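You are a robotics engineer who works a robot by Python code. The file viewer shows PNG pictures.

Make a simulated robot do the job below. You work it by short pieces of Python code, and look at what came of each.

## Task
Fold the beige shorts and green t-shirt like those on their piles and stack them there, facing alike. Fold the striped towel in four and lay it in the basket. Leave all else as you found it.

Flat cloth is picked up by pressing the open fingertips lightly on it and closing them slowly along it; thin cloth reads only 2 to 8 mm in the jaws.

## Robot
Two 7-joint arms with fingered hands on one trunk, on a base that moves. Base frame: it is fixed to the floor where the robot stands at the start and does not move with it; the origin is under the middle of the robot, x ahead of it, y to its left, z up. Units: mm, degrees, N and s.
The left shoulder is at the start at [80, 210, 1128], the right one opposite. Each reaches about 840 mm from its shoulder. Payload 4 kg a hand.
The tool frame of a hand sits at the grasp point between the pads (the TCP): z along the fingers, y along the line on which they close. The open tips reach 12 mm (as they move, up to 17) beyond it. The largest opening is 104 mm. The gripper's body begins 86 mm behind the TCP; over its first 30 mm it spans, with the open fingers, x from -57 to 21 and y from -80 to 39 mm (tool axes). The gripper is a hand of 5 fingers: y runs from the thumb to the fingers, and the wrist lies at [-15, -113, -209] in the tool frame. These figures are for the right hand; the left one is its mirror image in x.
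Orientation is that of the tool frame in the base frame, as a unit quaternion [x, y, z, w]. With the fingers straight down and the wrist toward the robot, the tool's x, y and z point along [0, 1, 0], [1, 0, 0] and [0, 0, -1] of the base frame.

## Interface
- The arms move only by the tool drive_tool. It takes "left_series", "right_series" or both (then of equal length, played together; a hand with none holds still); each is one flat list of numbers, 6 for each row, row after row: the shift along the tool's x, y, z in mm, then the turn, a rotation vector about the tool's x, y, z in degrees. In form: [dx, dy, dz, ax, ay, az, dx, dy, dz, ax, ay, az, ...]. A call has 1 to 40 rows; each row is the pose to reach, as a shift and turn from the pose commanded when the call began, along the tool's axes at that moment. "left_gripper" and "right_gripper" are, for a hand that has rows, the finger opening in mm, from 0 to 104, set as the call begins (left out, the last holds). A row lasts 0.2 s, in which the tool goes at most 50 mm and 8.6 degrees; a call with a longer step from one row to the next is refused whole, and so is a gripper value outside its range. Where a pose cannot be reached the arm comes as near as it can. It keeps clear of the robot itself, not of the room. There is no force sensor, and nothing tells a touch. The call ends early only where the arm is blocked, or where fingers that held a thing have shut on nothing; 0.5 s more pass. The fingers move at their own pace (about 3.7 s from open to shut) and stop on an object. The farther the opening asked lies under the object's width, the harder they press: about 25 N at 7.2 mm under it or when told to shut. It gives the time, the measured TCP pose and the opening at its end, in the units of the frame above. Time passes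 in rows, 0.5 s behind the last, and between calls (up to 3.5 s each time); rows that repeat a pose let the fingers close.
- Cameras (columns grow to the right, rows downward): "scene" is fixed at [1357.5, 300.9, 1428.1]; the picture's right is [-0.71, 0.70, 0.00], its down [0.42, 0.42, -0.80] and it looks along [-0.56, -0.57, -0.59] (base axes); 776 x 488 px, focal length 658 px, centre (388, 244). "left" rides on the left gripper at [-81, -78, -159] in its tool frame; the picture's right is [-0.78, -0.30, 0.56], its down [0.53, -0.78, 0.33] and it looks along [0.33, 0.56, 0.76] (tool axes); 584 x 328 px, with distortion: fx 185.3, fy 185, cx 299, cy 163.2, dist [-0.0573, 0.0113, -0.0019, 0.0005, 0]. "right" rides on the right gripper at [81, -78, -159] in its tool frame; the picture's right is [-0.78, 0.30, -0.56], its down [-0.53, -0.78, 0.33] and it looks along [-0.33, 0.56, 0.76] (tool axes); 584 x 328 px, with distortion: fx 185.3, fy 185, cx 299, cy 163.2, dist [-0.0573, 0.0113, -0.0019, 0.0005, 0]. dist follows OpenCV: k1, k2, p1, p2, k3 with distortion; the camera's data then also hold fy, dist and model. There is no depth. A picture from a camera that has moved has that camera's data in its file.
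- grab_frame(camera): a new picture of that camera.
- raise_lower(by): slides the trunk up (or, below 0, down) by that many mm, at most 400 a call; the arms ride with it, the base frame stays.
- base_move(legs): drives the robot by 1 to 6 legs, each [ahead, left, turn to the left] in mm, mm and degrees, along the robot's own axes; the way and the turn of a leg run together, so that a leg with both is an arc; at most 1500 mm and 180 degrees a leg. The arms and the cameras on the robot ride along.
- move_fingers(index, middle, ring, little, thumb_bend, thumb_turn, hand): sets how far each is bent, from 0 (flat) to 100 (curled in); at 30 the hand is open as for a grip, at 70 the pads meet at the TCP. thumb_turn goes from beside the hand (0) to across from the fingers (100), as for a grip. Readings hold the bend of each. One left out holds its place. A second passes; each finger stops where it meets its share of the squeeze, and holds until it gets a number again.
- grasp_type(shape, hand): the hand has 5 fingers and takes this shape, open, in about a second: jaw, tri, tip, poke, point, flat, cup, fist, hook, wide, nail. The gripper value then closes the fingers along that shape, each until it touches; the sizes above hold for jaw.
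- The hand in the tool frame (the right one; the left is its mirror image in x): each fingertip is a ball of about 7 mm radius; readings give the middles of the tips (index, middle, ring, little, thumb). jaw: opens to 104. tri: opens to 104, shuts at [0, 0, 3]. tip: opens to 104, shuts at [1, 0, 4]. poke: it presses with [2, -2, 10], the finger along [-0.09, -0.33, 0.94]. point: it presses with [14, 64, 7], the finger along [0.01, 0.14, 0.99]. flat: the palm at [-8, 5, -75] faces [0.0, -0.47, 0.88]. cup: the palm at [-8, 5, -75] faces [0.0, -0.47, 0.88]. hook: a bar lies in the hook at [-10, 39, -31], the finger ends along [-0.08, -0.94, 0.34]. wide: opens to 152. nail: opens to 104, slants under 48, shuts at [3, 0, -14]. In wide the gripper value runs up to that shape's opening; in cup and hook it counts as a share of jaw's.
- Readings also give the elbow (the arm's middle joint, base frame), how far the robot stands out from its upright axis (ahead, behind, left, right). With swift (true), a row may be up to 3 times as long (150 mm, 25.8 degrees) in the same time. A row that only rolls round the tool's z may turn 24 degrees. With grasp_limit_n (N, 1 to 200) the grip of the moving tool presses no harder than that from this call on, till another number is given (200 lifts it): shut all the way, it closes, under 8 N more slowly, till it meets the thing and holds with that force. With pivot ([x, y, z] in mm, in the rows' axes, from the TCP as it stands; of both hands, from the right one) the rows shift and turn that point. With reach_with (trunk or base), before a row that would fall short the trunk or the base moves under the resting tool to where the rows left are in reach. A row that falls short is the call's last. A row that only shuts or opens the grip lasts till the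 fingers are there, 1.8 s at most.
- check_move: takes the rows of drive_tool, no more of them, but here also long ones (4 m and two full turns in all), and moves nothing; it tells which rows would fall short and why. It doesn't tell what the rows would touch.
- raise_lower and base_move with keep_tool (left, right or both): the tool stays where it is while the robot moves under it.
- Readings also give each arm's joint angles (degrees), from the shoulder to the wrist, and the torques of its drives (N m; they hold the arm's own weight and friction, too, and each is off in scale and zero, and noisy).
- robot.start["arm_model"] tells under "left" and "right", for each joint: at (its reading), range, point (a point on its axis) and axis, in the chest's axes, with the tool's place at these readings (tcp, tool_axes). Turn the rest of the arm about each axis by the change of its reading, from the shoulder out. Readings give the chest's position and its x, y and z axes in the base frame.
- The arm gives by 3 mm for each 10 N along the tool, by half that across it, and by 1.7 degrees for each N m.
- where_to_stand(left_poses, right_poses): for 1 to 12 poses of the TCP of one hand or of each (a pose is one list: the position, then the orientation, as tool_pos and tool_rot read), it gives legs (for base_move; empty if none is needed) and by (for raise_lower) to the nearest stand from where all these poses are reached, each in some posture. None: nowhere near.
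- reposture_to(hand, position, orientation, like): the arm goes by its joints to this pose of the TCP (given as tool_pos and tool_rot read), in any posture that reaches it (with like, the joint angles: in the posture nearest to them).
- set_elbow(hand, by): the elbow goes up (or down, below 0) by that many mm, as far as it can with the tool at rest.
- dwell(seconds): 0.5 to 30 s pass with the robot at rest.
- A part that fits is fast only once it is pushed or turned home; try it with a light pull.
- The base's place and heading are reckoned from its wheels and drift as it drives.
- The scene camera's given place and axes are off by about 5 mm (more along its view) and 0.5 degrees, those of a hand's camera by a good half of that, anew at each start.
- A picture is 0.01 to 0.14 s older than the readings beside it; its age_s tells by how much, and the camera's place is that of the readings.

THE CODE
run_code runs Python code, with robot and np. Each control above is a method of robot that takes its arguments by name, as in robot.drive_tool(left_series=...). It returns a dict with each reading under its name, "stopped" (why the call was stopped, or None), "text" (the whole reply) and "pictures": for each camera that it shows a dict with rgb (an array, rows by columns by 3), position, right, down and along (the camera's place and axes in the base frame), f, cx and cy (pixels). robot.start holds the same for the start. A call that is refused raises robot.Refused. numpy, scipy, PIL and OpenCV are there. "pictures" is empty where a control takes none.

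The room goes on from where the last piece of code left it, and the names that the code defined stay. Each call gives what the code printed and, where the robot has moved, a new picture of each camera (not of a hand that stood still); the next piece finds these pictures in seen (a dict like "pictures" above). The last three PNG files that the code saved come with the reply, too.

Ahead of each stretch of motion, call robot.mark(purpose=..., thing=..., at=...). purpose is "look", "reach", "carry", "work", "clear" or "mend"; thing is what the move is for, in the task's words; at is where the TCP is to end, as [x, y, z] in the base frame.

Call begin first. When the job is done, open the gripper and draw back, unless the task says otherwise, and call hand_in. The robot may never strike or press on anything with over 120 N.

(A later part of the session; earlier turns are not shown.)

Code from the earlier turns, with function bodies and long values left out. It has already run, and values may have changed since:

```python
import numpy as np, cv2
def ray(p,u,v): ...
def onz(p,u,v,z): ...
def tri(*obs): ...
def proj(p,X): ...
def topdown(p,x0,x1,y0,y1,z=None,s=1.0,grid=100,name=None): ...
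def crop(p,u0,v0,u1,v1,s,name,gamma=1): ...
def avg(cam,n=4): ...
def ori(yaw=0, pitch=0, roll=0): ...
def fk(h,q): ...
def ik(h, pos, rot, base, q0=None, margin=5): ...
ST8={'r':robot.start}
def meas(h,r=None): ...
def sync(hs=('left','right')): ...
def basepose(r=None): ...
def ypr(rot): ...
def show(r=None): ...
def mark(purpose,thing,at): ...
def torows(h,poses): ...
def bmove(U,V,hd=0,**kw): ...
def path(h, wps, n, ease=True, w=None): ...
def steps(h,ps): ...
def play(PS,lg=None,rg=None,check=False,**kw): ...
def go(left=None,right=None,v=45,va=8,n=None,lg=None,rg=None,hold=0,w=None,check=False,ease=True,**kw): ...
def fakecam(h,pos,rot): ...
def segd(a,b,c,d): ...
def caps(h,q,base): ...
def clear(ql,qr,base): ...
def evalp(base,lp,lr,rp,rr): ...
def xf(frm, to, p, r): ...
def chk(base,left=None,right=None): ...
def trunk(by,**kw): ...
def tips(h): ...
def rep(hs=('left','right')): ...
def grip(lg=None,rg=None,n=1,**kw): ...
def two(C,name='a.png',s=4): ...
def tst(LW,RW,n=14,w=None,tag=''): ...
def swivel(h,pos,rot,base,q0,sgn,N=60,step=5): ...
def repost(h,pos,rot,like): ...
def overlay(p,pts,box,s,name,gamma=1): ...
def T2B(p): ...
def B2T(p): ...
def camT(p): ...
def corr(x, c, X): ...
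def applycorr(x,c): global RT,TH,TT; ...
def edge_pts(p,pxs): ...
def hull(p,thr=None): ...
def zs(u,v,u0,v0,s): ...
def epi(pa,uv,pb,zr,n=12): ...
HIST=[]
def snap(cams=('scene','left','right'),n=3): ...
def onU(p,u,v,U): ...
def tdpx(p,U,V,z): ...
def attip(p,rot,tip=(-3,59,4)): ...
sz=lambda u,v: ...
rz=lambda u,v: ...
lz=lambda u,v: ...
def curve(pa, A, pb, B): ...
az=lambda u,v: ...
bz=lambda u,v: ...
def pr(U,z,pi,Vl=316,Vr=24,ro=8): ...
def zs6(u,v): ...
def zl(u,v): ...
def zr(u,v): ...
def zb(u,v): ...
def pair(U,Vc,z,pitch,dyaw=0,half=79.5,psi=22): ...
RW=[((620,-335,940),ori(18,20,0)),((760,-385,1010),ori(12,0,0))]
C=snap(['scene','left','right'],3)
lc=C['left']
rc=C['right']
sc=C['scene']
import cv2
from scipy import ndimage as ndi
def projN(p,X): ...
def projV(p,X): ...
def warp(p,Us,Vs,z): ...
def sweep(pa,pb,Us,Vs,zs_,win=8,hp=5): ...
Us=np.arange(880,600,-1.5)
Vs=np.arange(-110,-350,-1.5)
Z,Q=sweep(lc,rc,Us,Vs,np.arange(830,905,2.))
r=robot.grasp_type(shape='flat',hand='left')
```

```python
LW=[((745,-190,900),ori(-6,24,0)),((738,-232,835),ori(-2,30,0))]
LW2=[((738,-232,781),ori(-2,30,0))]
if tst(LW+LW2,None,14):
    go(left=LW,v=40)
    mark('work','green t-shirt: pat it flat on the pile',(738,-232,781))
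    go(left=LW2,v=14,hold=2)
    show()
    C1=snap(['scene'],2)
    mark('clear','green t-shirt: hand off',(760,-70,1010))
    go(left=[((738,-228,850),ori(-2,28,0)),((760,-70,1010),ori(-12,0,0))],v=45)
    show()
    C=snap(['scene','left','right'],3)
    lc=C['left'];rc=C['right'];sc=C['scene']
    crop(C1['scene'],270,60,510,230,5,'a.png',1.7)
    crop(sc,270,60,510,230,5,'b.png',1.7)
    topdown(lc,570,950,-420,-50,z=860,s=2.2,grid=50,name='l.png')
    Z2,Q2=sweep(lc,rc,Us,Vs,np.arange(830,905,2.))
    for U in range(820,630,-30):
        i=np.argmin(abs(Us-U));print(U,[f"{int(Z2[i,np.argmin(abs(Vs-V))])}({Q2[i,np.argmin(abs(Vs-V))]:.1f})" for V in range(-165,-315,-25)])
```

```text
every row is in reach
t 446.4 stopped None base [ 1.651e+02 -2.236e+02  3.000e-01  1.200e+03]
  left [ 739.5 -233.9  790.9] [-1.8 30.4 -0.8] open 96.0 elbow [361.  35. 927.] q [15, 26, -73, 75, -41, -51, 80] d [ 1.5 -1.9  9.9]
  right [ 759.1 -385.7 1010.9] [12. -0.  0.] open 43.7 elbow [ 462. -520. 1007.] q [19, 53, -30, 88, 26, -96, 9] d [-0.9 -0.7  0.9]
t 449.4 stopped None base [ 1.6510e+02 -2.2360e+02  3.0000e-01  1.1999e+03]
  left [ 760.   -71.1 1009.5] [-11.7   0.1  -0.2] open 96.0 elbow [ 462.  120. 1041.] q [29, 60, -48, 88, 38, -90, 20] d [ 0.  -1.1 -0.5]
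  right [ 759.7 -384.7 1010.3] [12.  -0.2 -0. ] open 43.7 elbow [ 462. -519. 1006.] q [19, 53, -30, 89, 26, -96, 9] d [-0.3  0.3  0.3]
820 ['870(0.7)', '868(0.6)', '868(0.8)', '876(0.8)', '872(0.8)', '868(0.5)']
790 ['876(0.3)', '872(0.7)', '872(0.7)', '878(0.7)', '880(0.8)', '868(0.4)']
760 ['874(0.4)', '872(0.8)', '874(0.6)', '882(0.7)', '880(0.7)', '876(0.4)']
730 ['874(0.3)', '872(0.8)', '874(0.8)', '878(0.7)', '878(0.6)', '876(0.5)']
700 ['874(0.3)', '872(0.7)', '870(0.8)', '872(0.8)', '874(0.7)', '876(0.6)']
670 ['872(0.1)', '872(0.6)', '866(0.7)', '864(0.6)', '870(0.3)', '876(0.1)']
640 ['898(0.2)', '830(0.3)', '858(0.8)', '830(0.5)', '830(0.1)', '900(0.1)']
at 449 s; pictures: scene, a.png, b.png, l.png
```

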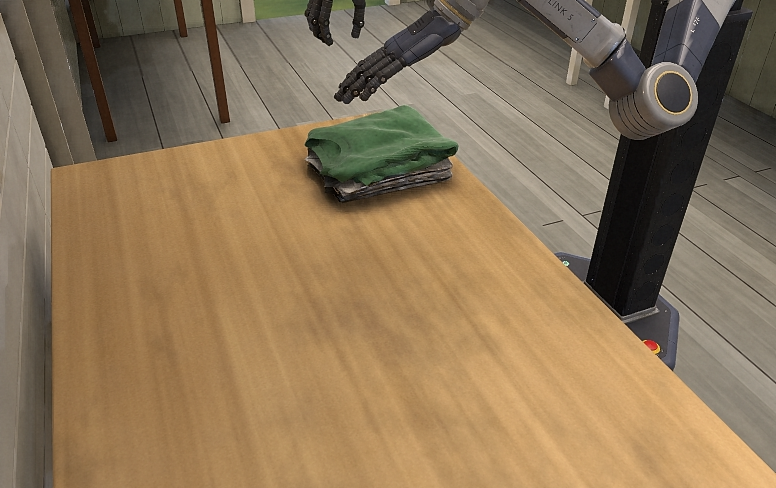

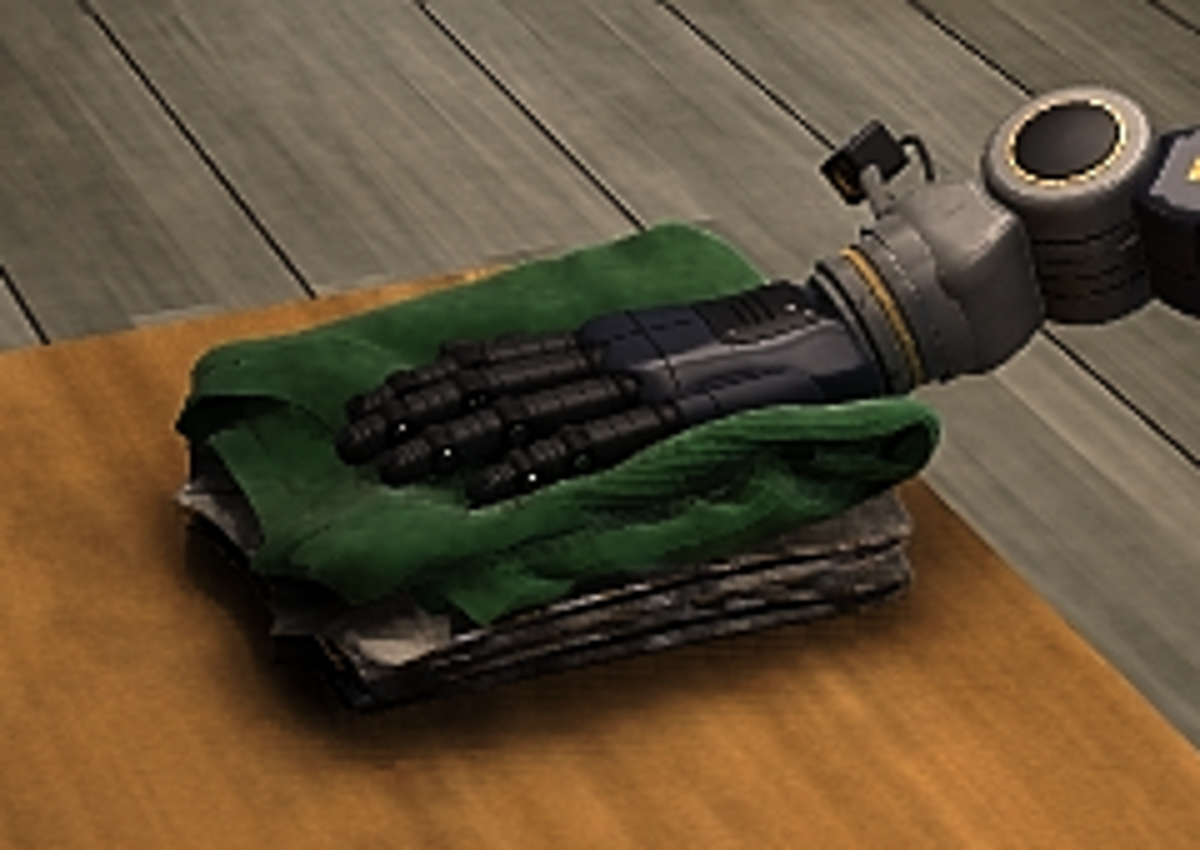

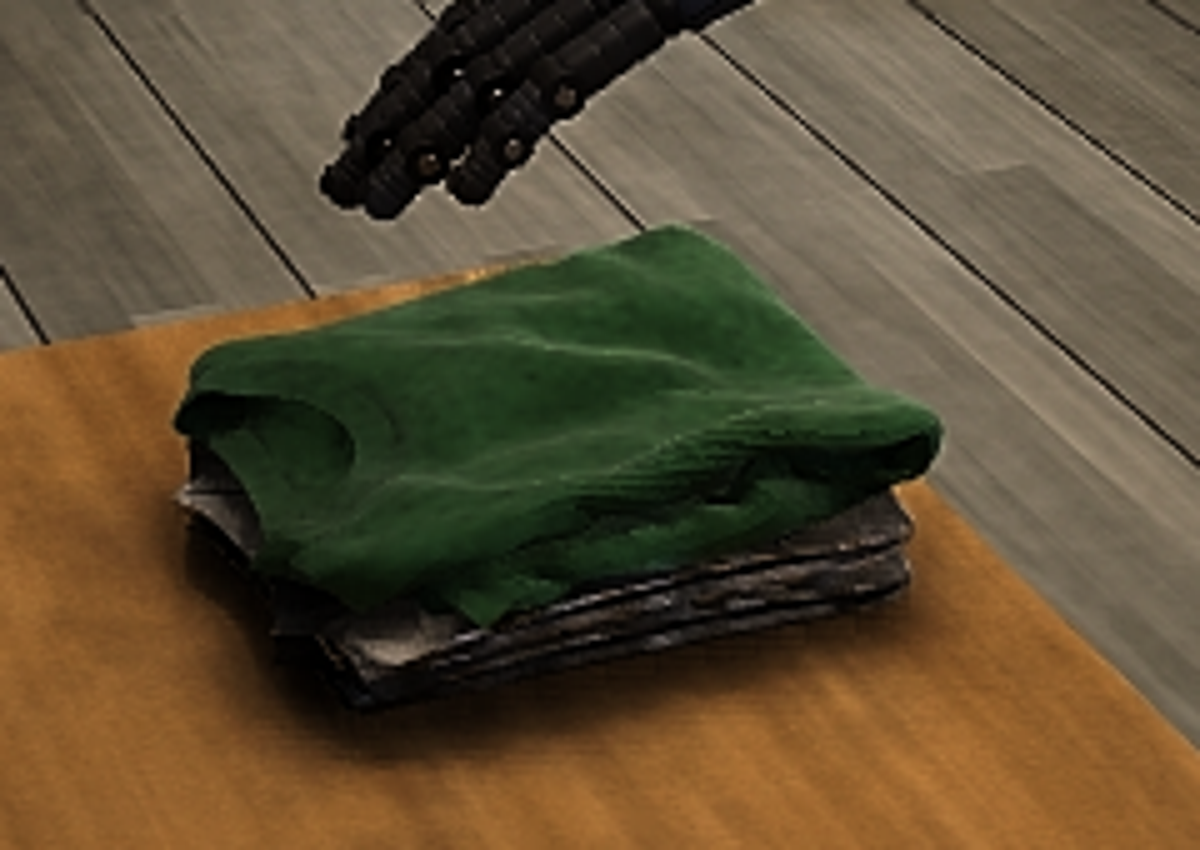

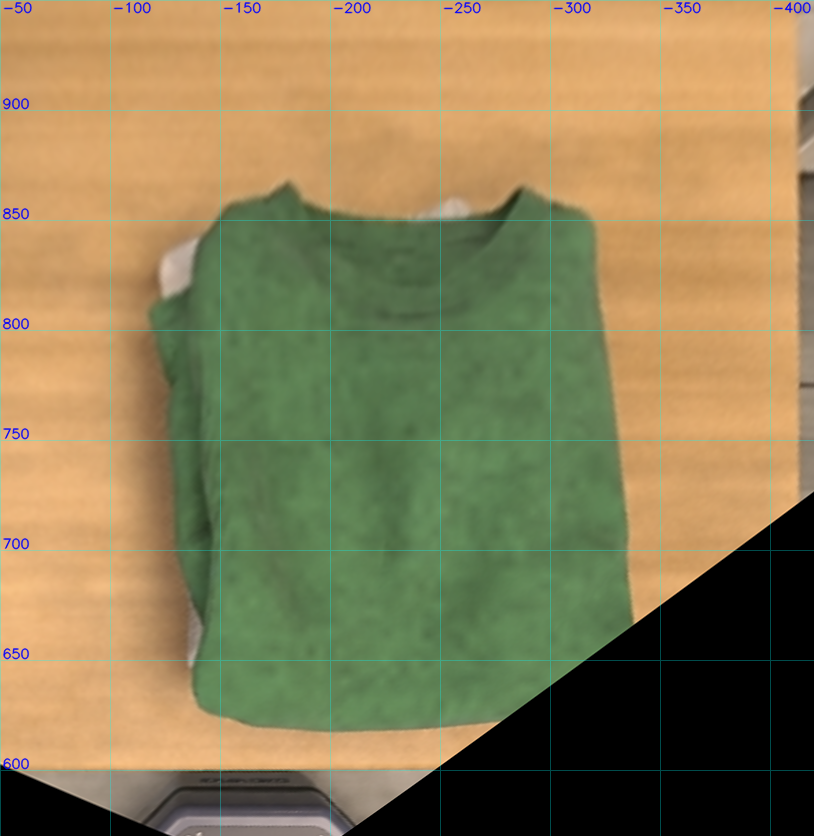

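```python
mark('reach','striped towel',(1010,1090,1010))
r=robot.grasp_type(shape='jaw',hand='left');ST8['r']=r
bmove(410,950,0)
show()
C=snap(['left','right'],4)
lc=C['left'];rc=C['right']
crop(lc,0,0,584,328,2,'l.png');crop(rc,0,0,584,328,2,'r.png')
from PIL import Image
topdown(lc,900,1330,740,1200,z=820,s=1.8,grid=50,name='t1.png');topdown(rc,900,1330,740,1200,z=820,s=1.8,grid=50,name='t2.png')
def side(names,out):
    ims=[Image.open(n) for n in names]
    W=Image.new('RGB',(sum(i.width for i in ims),max(i.height for i in ims)));x=0
    for i in ims: W.paste(i,(x,0));x+=i.width
    W.save(out)
side(['t1.png','t2.png'],'a.png')
crop(lc,0,0,584,328,2,'l.png');crop(rc,0,0,584,328,2,'r.png')
```

```text
t 456.2 stopped None base [4.2590e+02 9.4720e+02 5.0000e-01 1.1999e+03]
  left [1018.5 1103.7 1009. ] [-11.5   0.1  -0.3] open 103.9 elbow [ 718. 1293. 1040.] q [29, 60, -48, 88, 38, -90, 20] d [0. 0. 0.]
  right [1018.7  789.4 1010.4] [12.  -0.1 -0.1] open 43.7 elbow [ 721.  653. 1006.] q [19, 53, -30, 89, 26, -96, 9] d [0. 0. 0.]
at 456 s; pictures: scene, right, left, a.png, l.png, r.png
```

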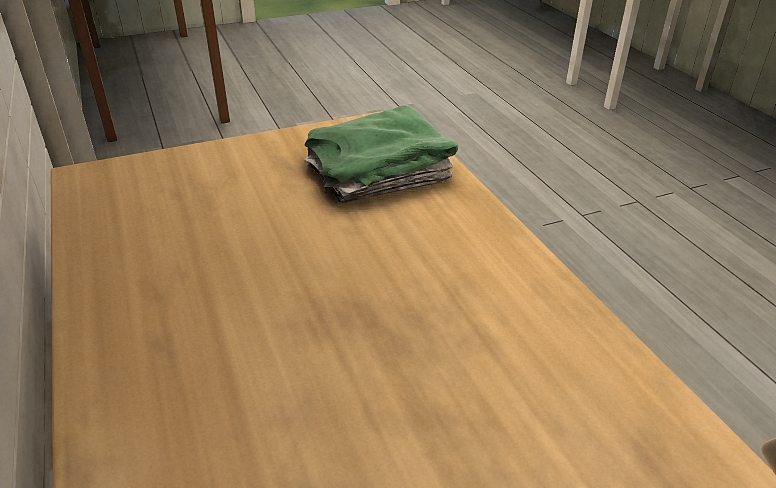

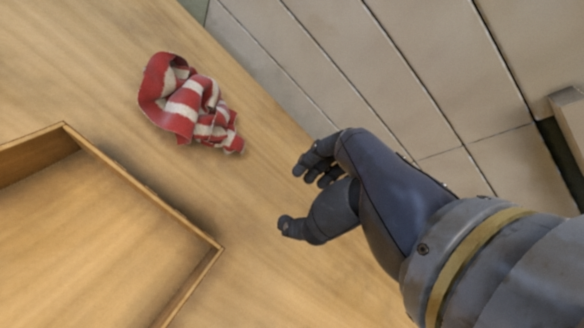

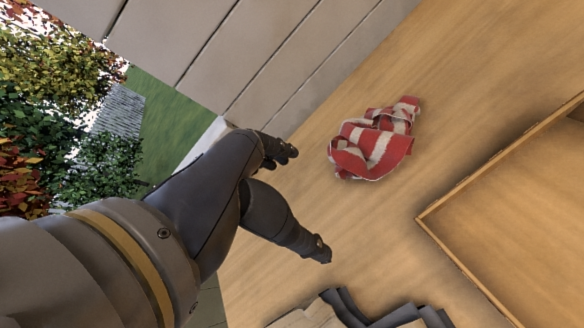

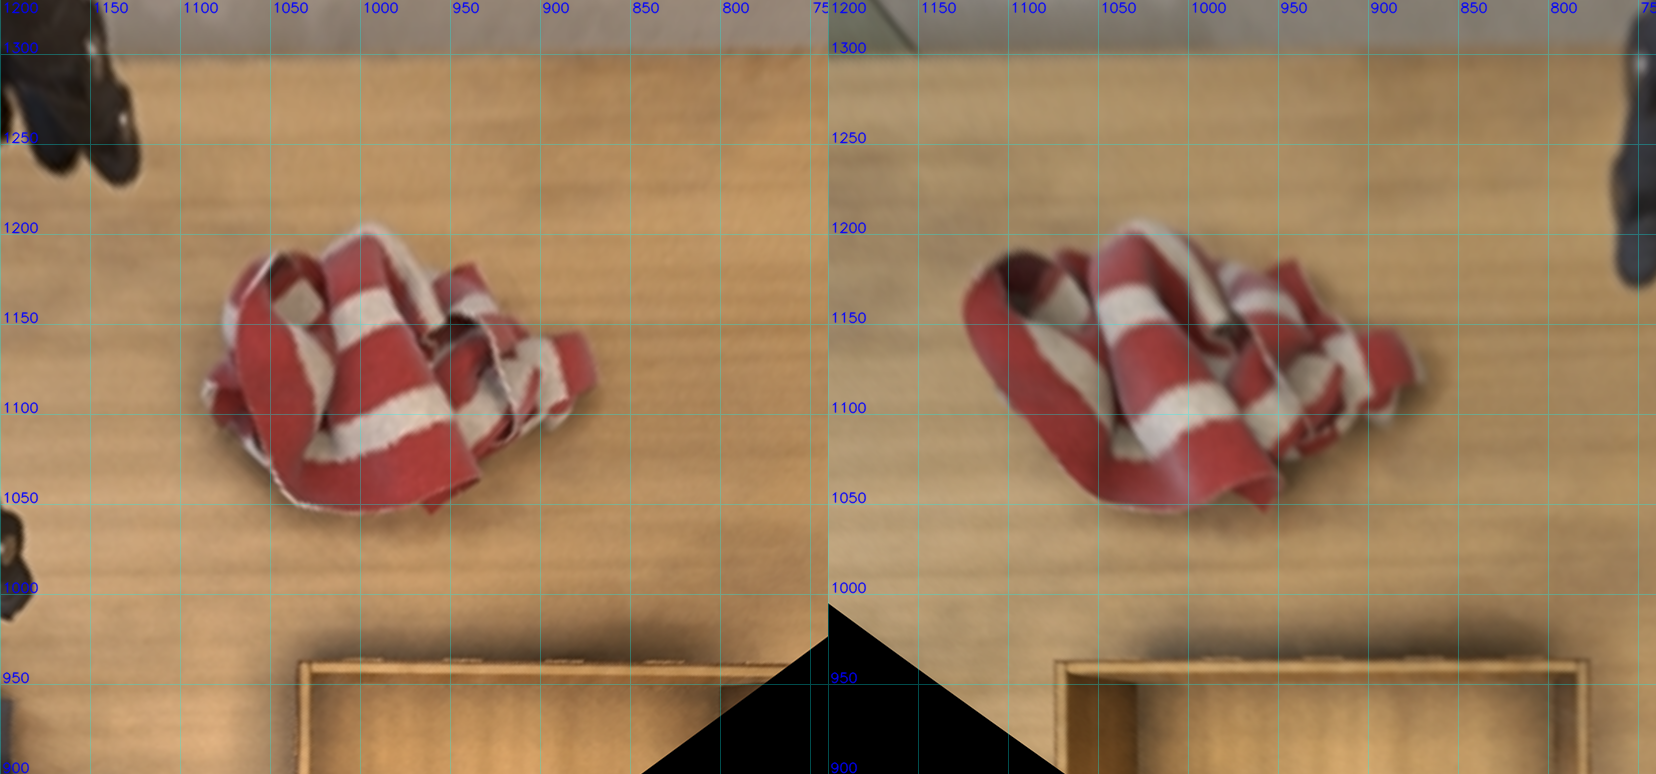

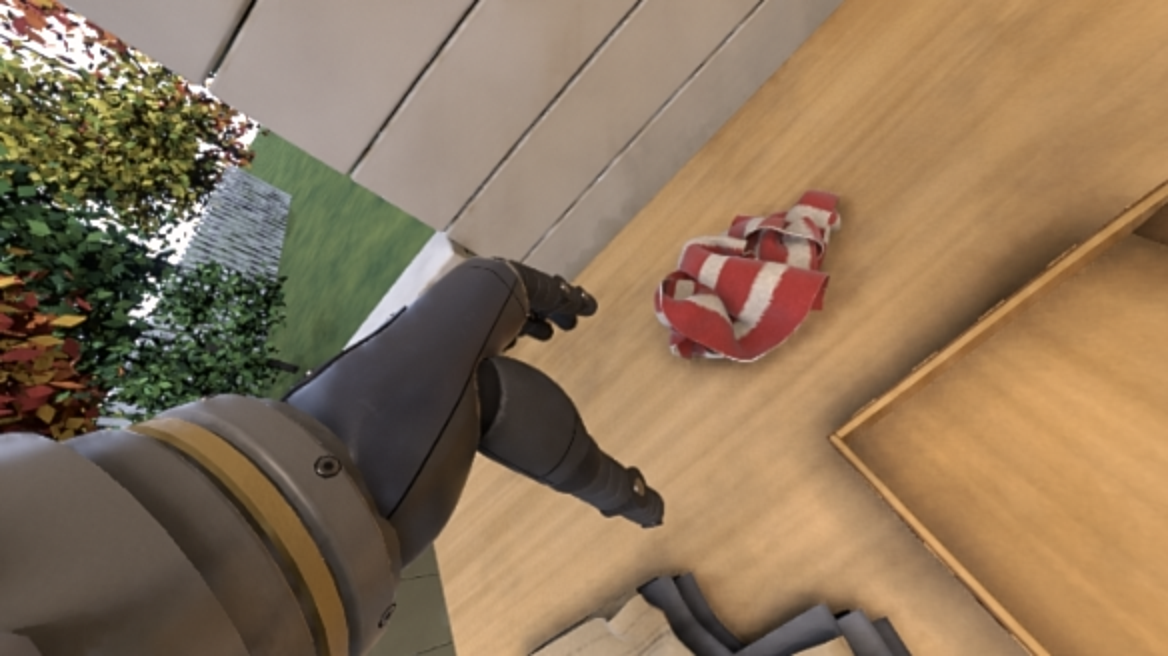

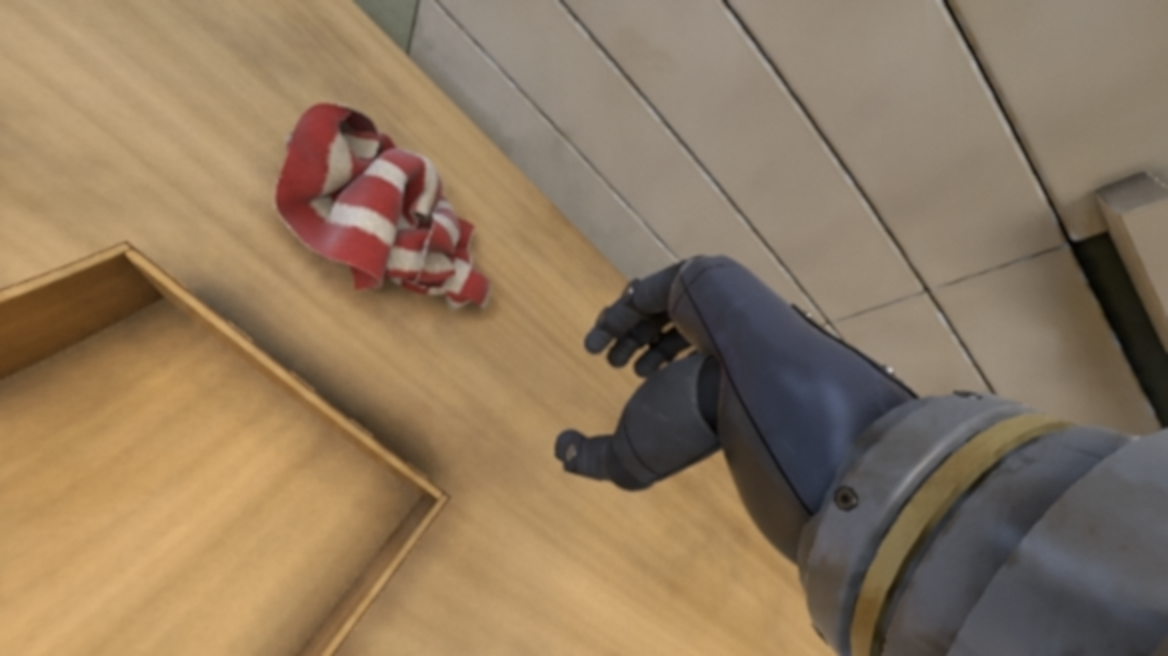

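```python
crop(lc,315,85,435,190,9,'l.png',1.2);crop(rc,130,42,255,165,8,'r.png',1.2)
print(tri((lc,410.5,155),(rc,178,144.5)))
print(tri((lc,414.5,138),(rc,192,140)))
print('basket far-left',tri((lc,415,219),(rc,63.5,121.5)))
print([onz(rc,224,248,z).round(0) for z in (860,868,876)])
```

```text
(array([1047.720189  ,  958.91419596,  810.76131371]), [1.1854221150728972, 1.1854221150730144])
(array([1055.32615176,  941.16299721,  845.81657924]), [3.160882082059761, 3.1608820820596684])
basket far-left (array([ 955.03460057, 1034.02908336,  880.26171334]), [0.9842907682020865, 0.9842907682019713])
[array([959., 787., 860.]), array([958., 788., 868.]), array([957., 790., 876.])]
at 456 s; pictures: l.png, r.png
```

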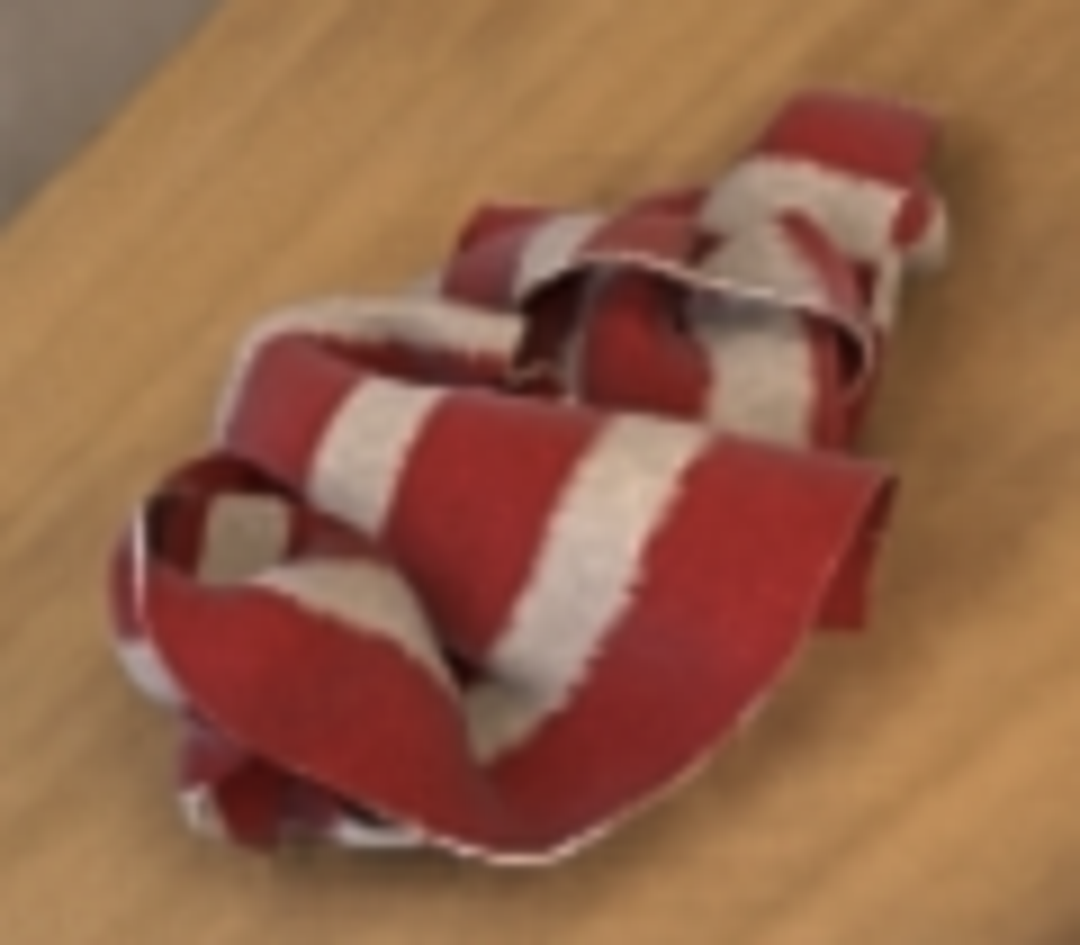

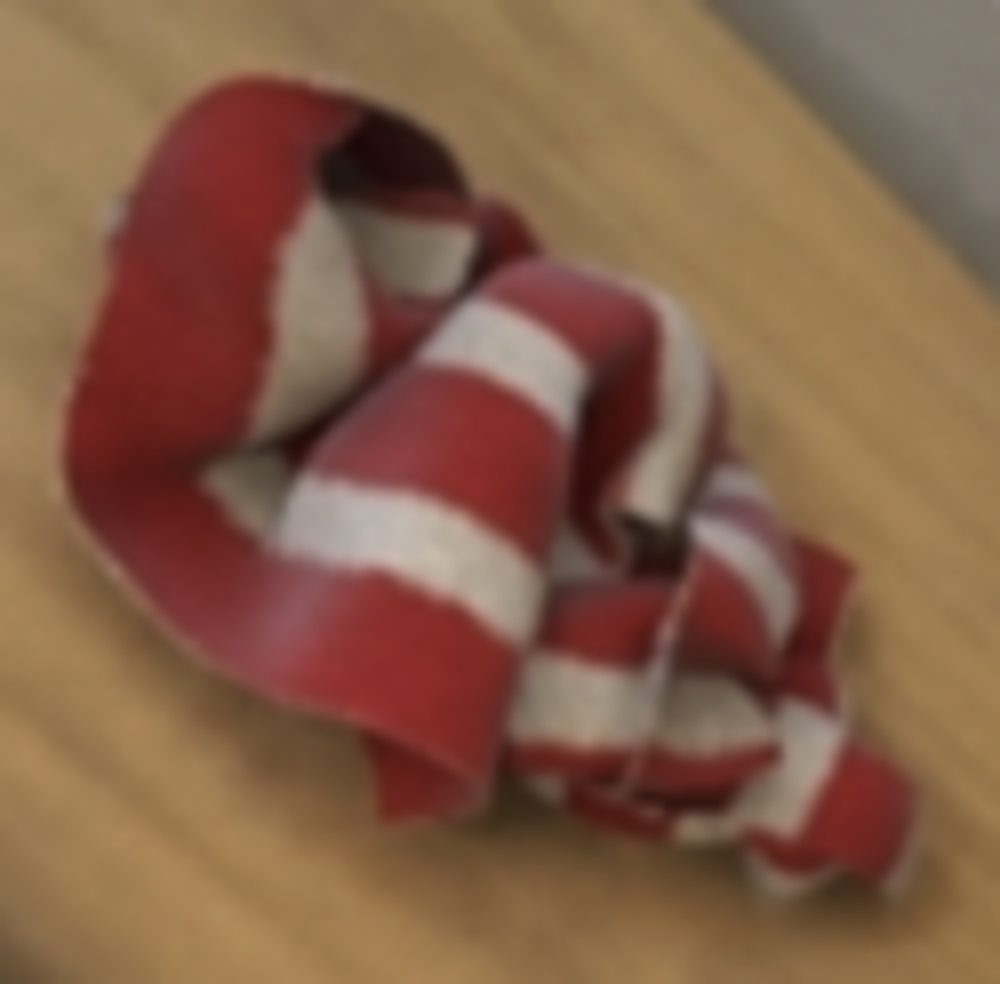

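```python
RW=[((1045,880,965),ori(45,4,-3)),((1062,948,895),ori(75,8,-7))]
RW2=[((1062,950,813),ori(75,8,-7))]
LW=[((1000,1130,1020),ori(-15,0,0))]
if tst(None,RW+RW2,16):
    mark('reach','striped towel: its near corner',(1062,948,895))
    go(right=RW,v=40,rg=36)
    show()
    C=snap(['left','right'],4)
    lc=C['left'];rc=C['right']
    crop(lc,315,85,435,190,9,'l.png',1.2);crop(rc,170,70,370,270,5,'r.png',1.2)
    print(tips('right').round(0))
```

```text
every row is in reach
t 458.6 stopped None base [4.2580e+02 9.4670e+02 5.0000e-01 1.1999e+03]
  left [1018.2 1102.4 1009.3] [-11.5   0.1  -0.2] open 103.9 elbow [ 719. 1292. 1040.] q [29, 60, -48, 88, 38, -90, 20] d [-0.4 -1.3  0.3]
  right [1062.5  947.   895.5] [75.   7.9 -6.9] open 34.2 elbow [ 741.  706. 1015.] q [5, 55, -31, 51, 60, -70, -60] d [ 0.5 -1.   0.5]
[[1063.  973.  894.]
 [1080.  969.  896.]
 [1096.  963.  902.]
 [1109.  961.  917.]
 [1056.  923.  889.]]
at 459 s; pictures: scene, right, l.png, r.png
```

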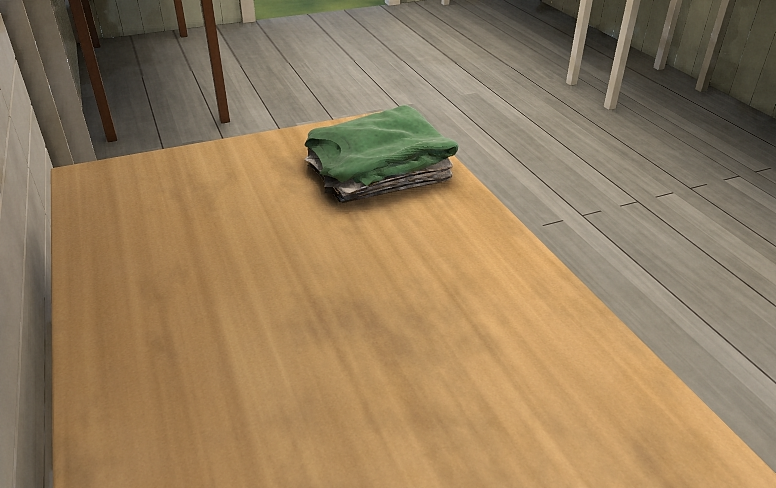

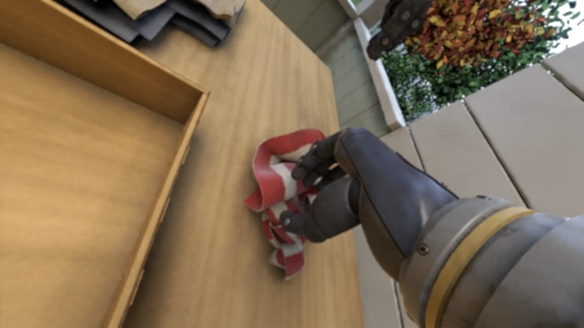

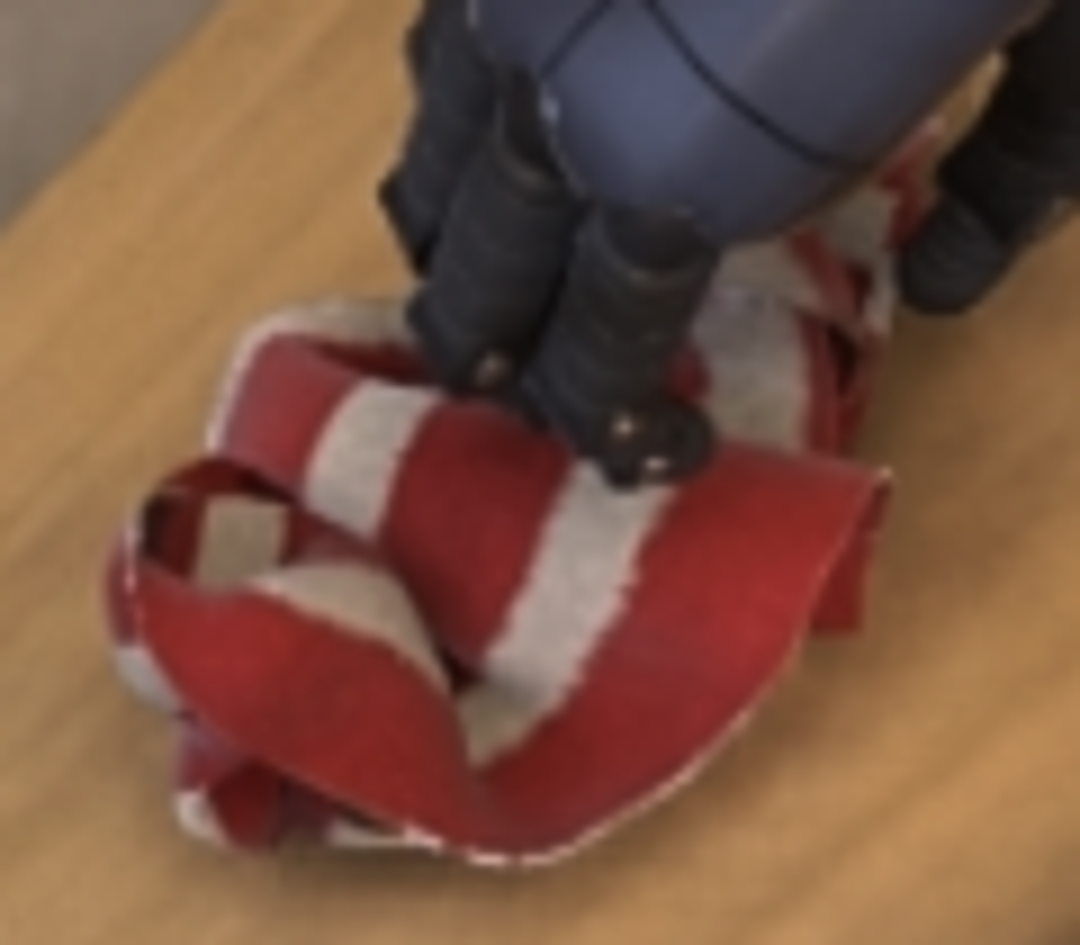

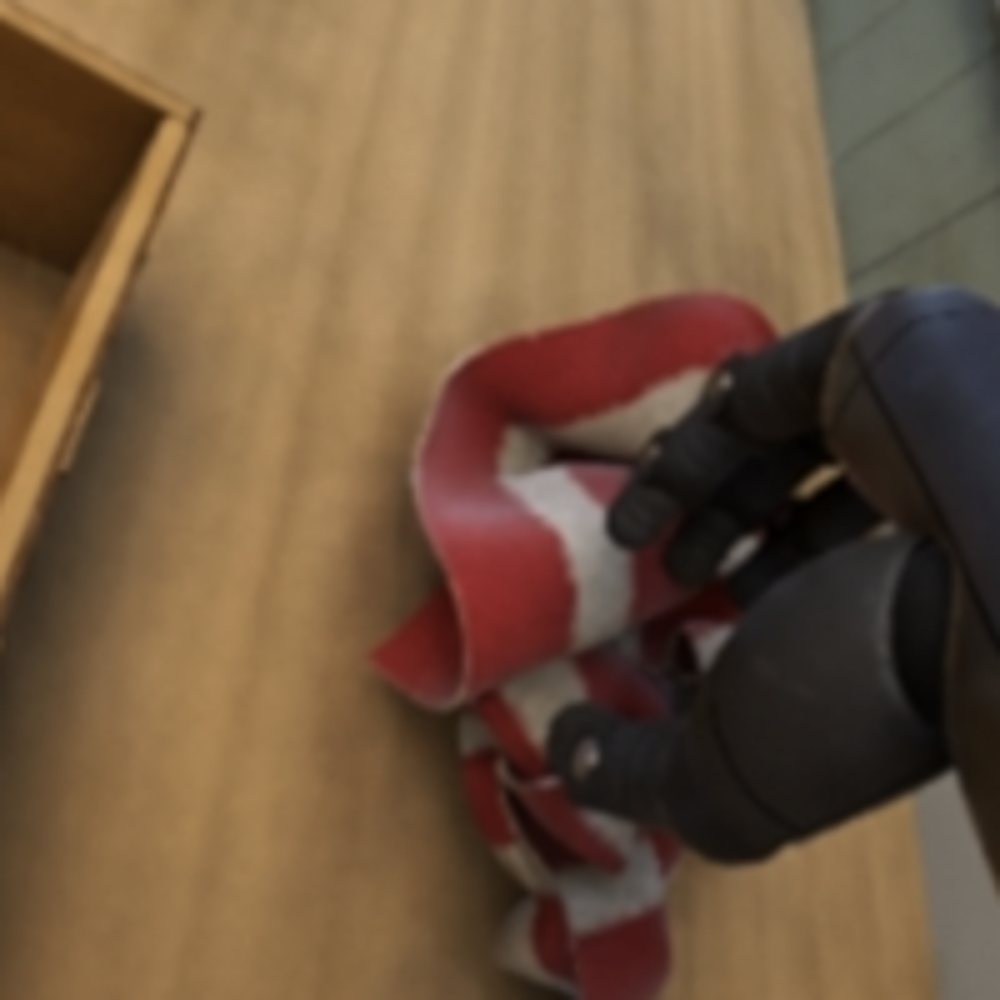

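```python
def zl(u,v): return (315+u/9-0.45,85+v/9-0.45)
def zr(u,v): return (170+u/5-0.4,70+v/5-0.4)
print('tip',tri((lc,*zl(862,628)),(rc,*zr(370,657))))
A=[zr(*p) for p in [(370,657),(400,690),(430,708),(455,706),(466,680),(463,620),(445,565),(420,500),(418,460),(440,385)]]
B=[zl(*p) for p in [(862,628),(872,560),(890,500),(890,474),(870,490),(830,580),(790,665),(730,740),(640,815),(550,858),(480,860)]]
print(np.round(curve(rc,A,lc,B),0) if not isinstance(curve(rc,A,lc,B),list) else curve(rc,A,lc,B))
rc0=HIST[-2]['right']
print(tri((rc0,178,144.5),(rc,*zr(370,657))))
```

```text
tip (array([1044.73640615,  958.54319597,  815.27104298]), [1.0474881788913493, 1.04748817889121])
[244. 201.] [1062.  973.  776.] 0.1
[250. 208.] [1051.  951.  820.] 0.0
[256. 211.] [1053.  944.  833.] 0.0
[261. 211.] [1053.  942.  845.] 0.0
[263. 206.] [1049.  945.  855.] 0.0
[262. 194.] [1040.  954.  865.] 0.0
[259. 183.] [1040.  970.  855.] 0.2
[254. 170.] [1078. 1041.  761.] 0.0
[253. 162.] [1050. 1023.  811.] 0.0
[258. 147.] [1031. 1017.  856.] 0.7
[244. 201.] [1062.  973.  776.] 0.1
[250. 208.] [1051.  951.  820.] 0.0
[256. 211.] [1053.  944.  833.] 0.0
[261. 211.] [1053.  942.  845.] 0.0
[263. 206.] [1049.  945.  855.] 0.0
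[262. 194.] [1040.  954.  865.] 0.0
[259. 183.] [1040.  970.  855.] 0.2
[254. 170.] [1078. 1041.  761.] 0.0
[253. 162.] [1050. 1023.  811.] 0.0
[258. 147.] [1031. 1017.  856.] 0.7
[array([1062.08610313,  973.15274903,  775.79486888]), array([1051.17955584,  950.6501685 ,  819.67342429]), array([1053.20122731,  943.80129374,  832.55663906]), array([1052.77990835,  941.66646311,  844.93213186]), array([1048.78046881,  944.71586049,  855.06666958]), array([1040.17748224,  953.9081328 ,  865.18696654]), array([1039.76280658,  970.32465634,  855.05315191]), array([1078.22918321, 1040.59596493,  760.50854009]), array([1050.12702993, 1023.28487837,  810.89416153]), array([1031.09493334, 1017.01930656,  856.47822549])]
(array([1053.72321761,  964.85145098,  795.05194949]), [1.3405244806189194, 1.3405244806190588])
at 459 s; pictures: none, as the robot has not moved
```

```python
mark('reach','striped towel: pinch its near corner',(1064,949,818))
go(right=[((1064,948,850),ori(75,10,-6)),((1064,949,818),ori(75,10,-6))],v=20)
C0=snap(['left','right'],2)
grip(None,0,n=2)
mark('work','striped towel: lift it by the corner to open it out',(1050,945,930))
go(right=[((1062,949,860),ori(72,10,-5)),((1050,945,930),ori(60,10,-3))],v=28)
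show()
C=snap(['left','right'],3)
lc=C['left'];rc=C['right']
crop(C0['right'],200,110,370,270,5,'a.png',1.2)
crop(lc,290,40,480,210,5,'l.png',1.2);crop(rc,150,70,370,290,4.5,'r.png',1.2)
```

```text
t 464.2 stopped None base [4.258e+02 9.467e+02 5.000e-01 1.200e+03]
  left [1017.9 1102.2 1009.5] [-11.5   0.1  -0.2] open 103.9 elbow [ 719. 1292. 1041.] q [29, 60, -48, 88, 38, -90, 20] d [-0.6 -1.5  0.5]
  right [1048.9  943.1  930.6] [60.   9.8 -2.9] open 0.0 elbow [726. 696. 999.] q [8, 51, -32, 66, 51, -70, -37] d [-1.1 -1.9  0.6]
at 465 s; pictures: scene, right, a.png, l.png, r.png
```

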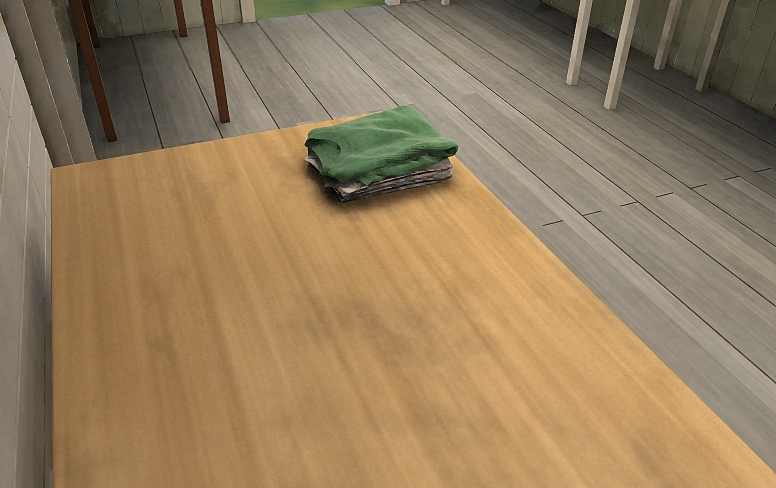

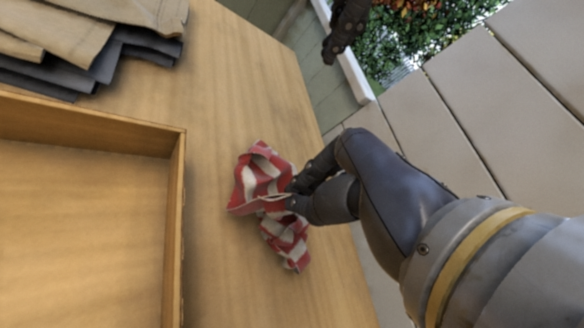

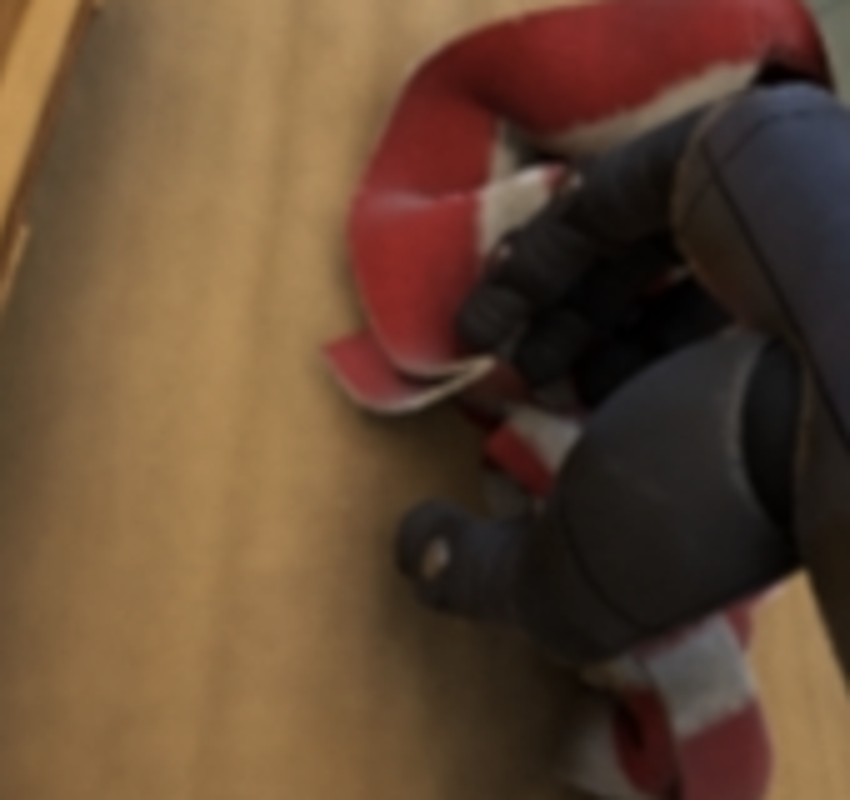

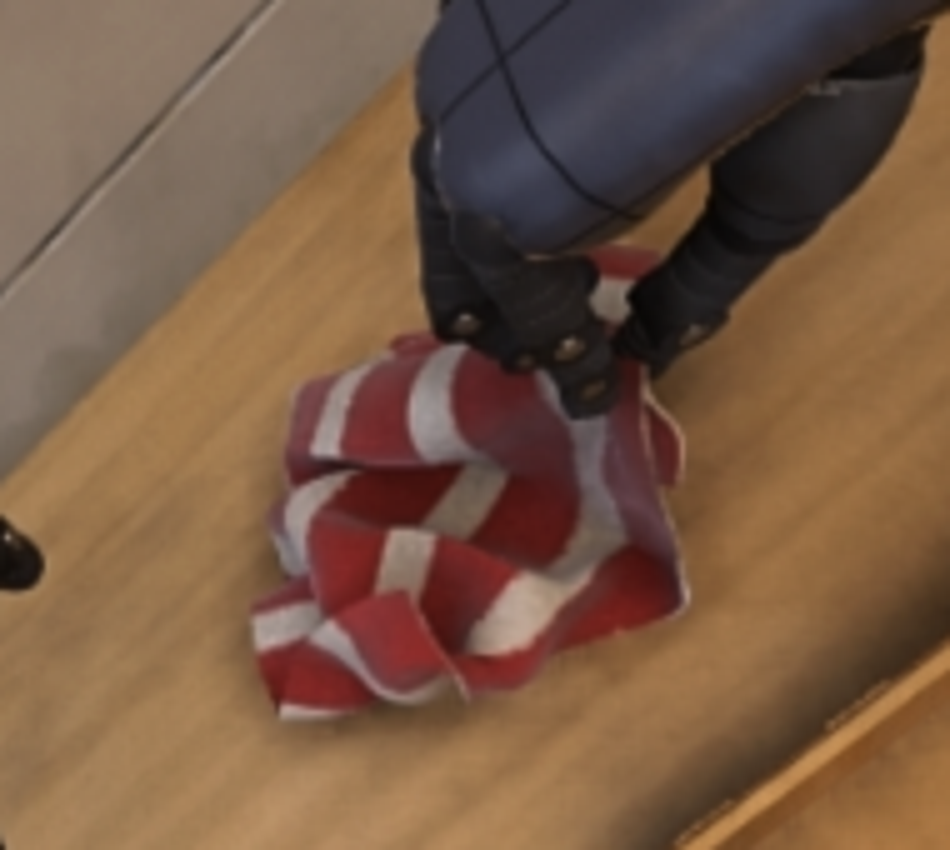

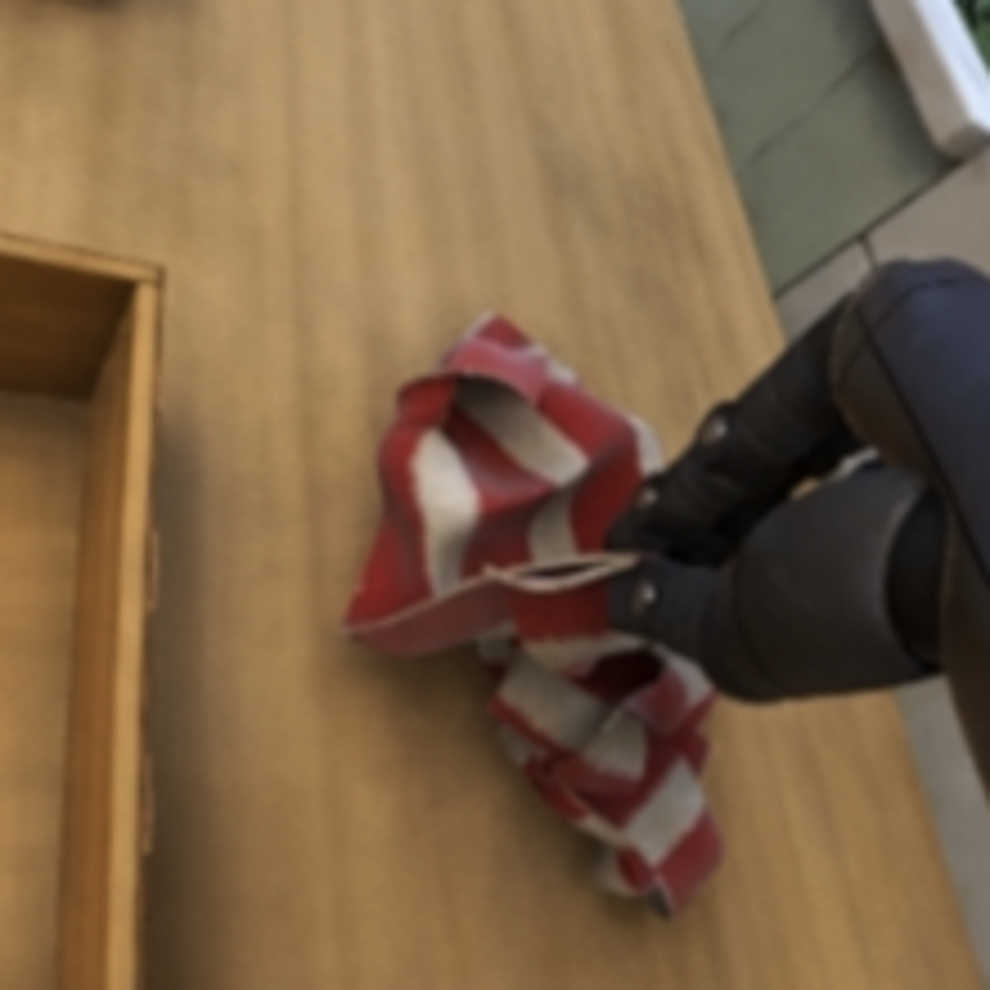

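```python
C=snap(['left','right'],6)
lc=C['left'];rc=C['right']
crop(lc,332,100,438,192,10,'l.png',1.2);crop(rc,220,130,310,225,10,'r.png',1.2)
```

```text
at 465 s; pictures: l.png, r.png
```

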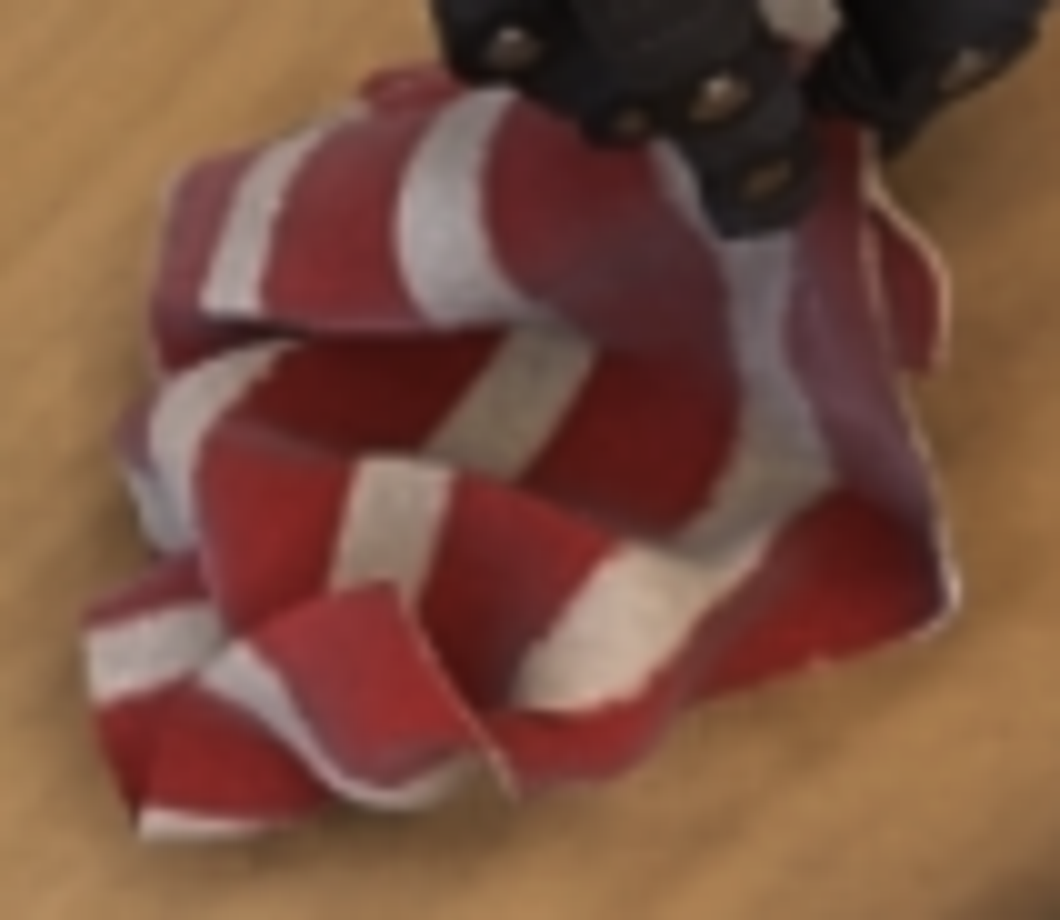

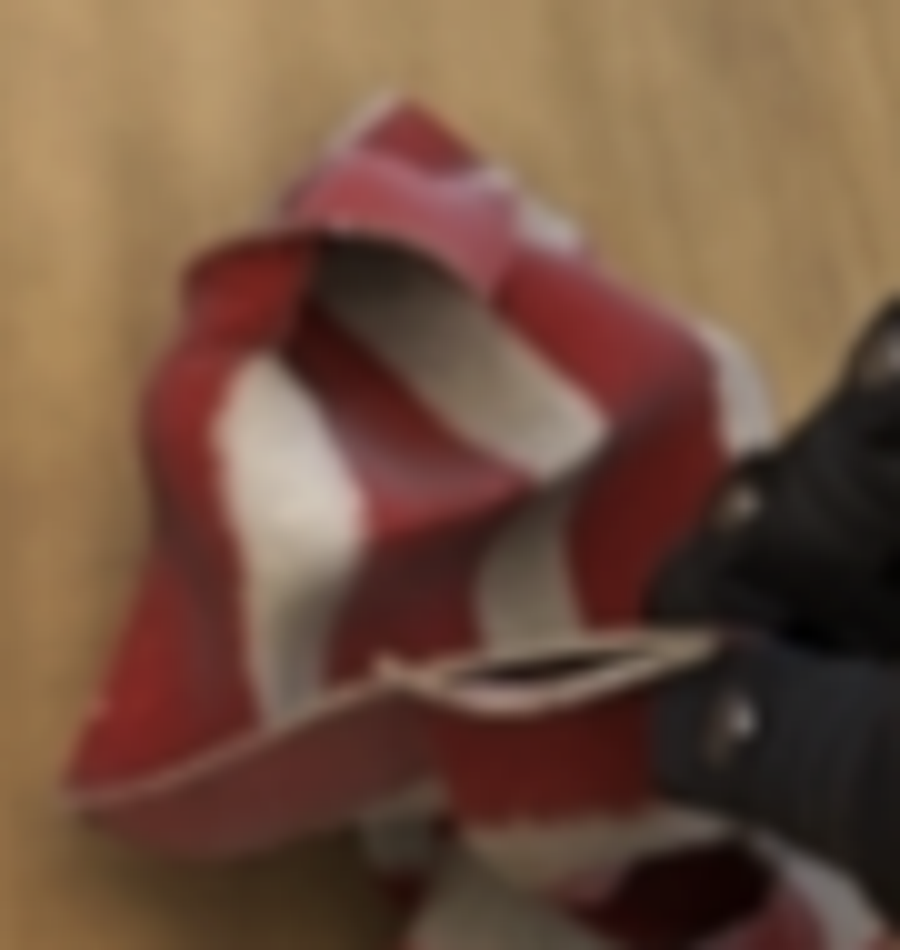

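```python
RW=[((1055,925,1040),ori(40,12,0)),((1045,860,1150),ori(20,20,0))]
LW=[((985,1130,1060),ori(-20,10,0)),((930,1160,1110),ori(-30,20,0))]
if tst(LW,RW,10):
    mark('work','striped towel: draw it to the middle of the table and let it hang',(1020,330,1150))
    go(left=LW,right=RW,v=35,lg=50)
    bmove(400,420,0)
    show()
    C=snap(['scene','left','right'],3)
    crop(C['left'],0,0,584,328,2,'l.png');crop(C['right'],0,0,584,328,2,'r.png')
```

```text
every row is in reach
t 470.9 stopped None base [3.9620e+02 4.2110e+02 5.0000e-01 1.1991e+03]
  left [ 901.5  630.3 1110.5] [-30.   20.    0.2] open 49.8 elbow [ 619.  815. 1012.] q [50, 55, -35, 112, 62, -90, -2] d [0. 0. 0.]
  right [1016.8  330.3 1150.2] [19.9 19.9  0. ] open 0.0 elbow [ 735.  145. 1055.] q [12, 65, -26, 91, 28, -90, 10] d [0. 0. 0.]
at 471 s; pictures: scene, right, left, l.png, r.png
```

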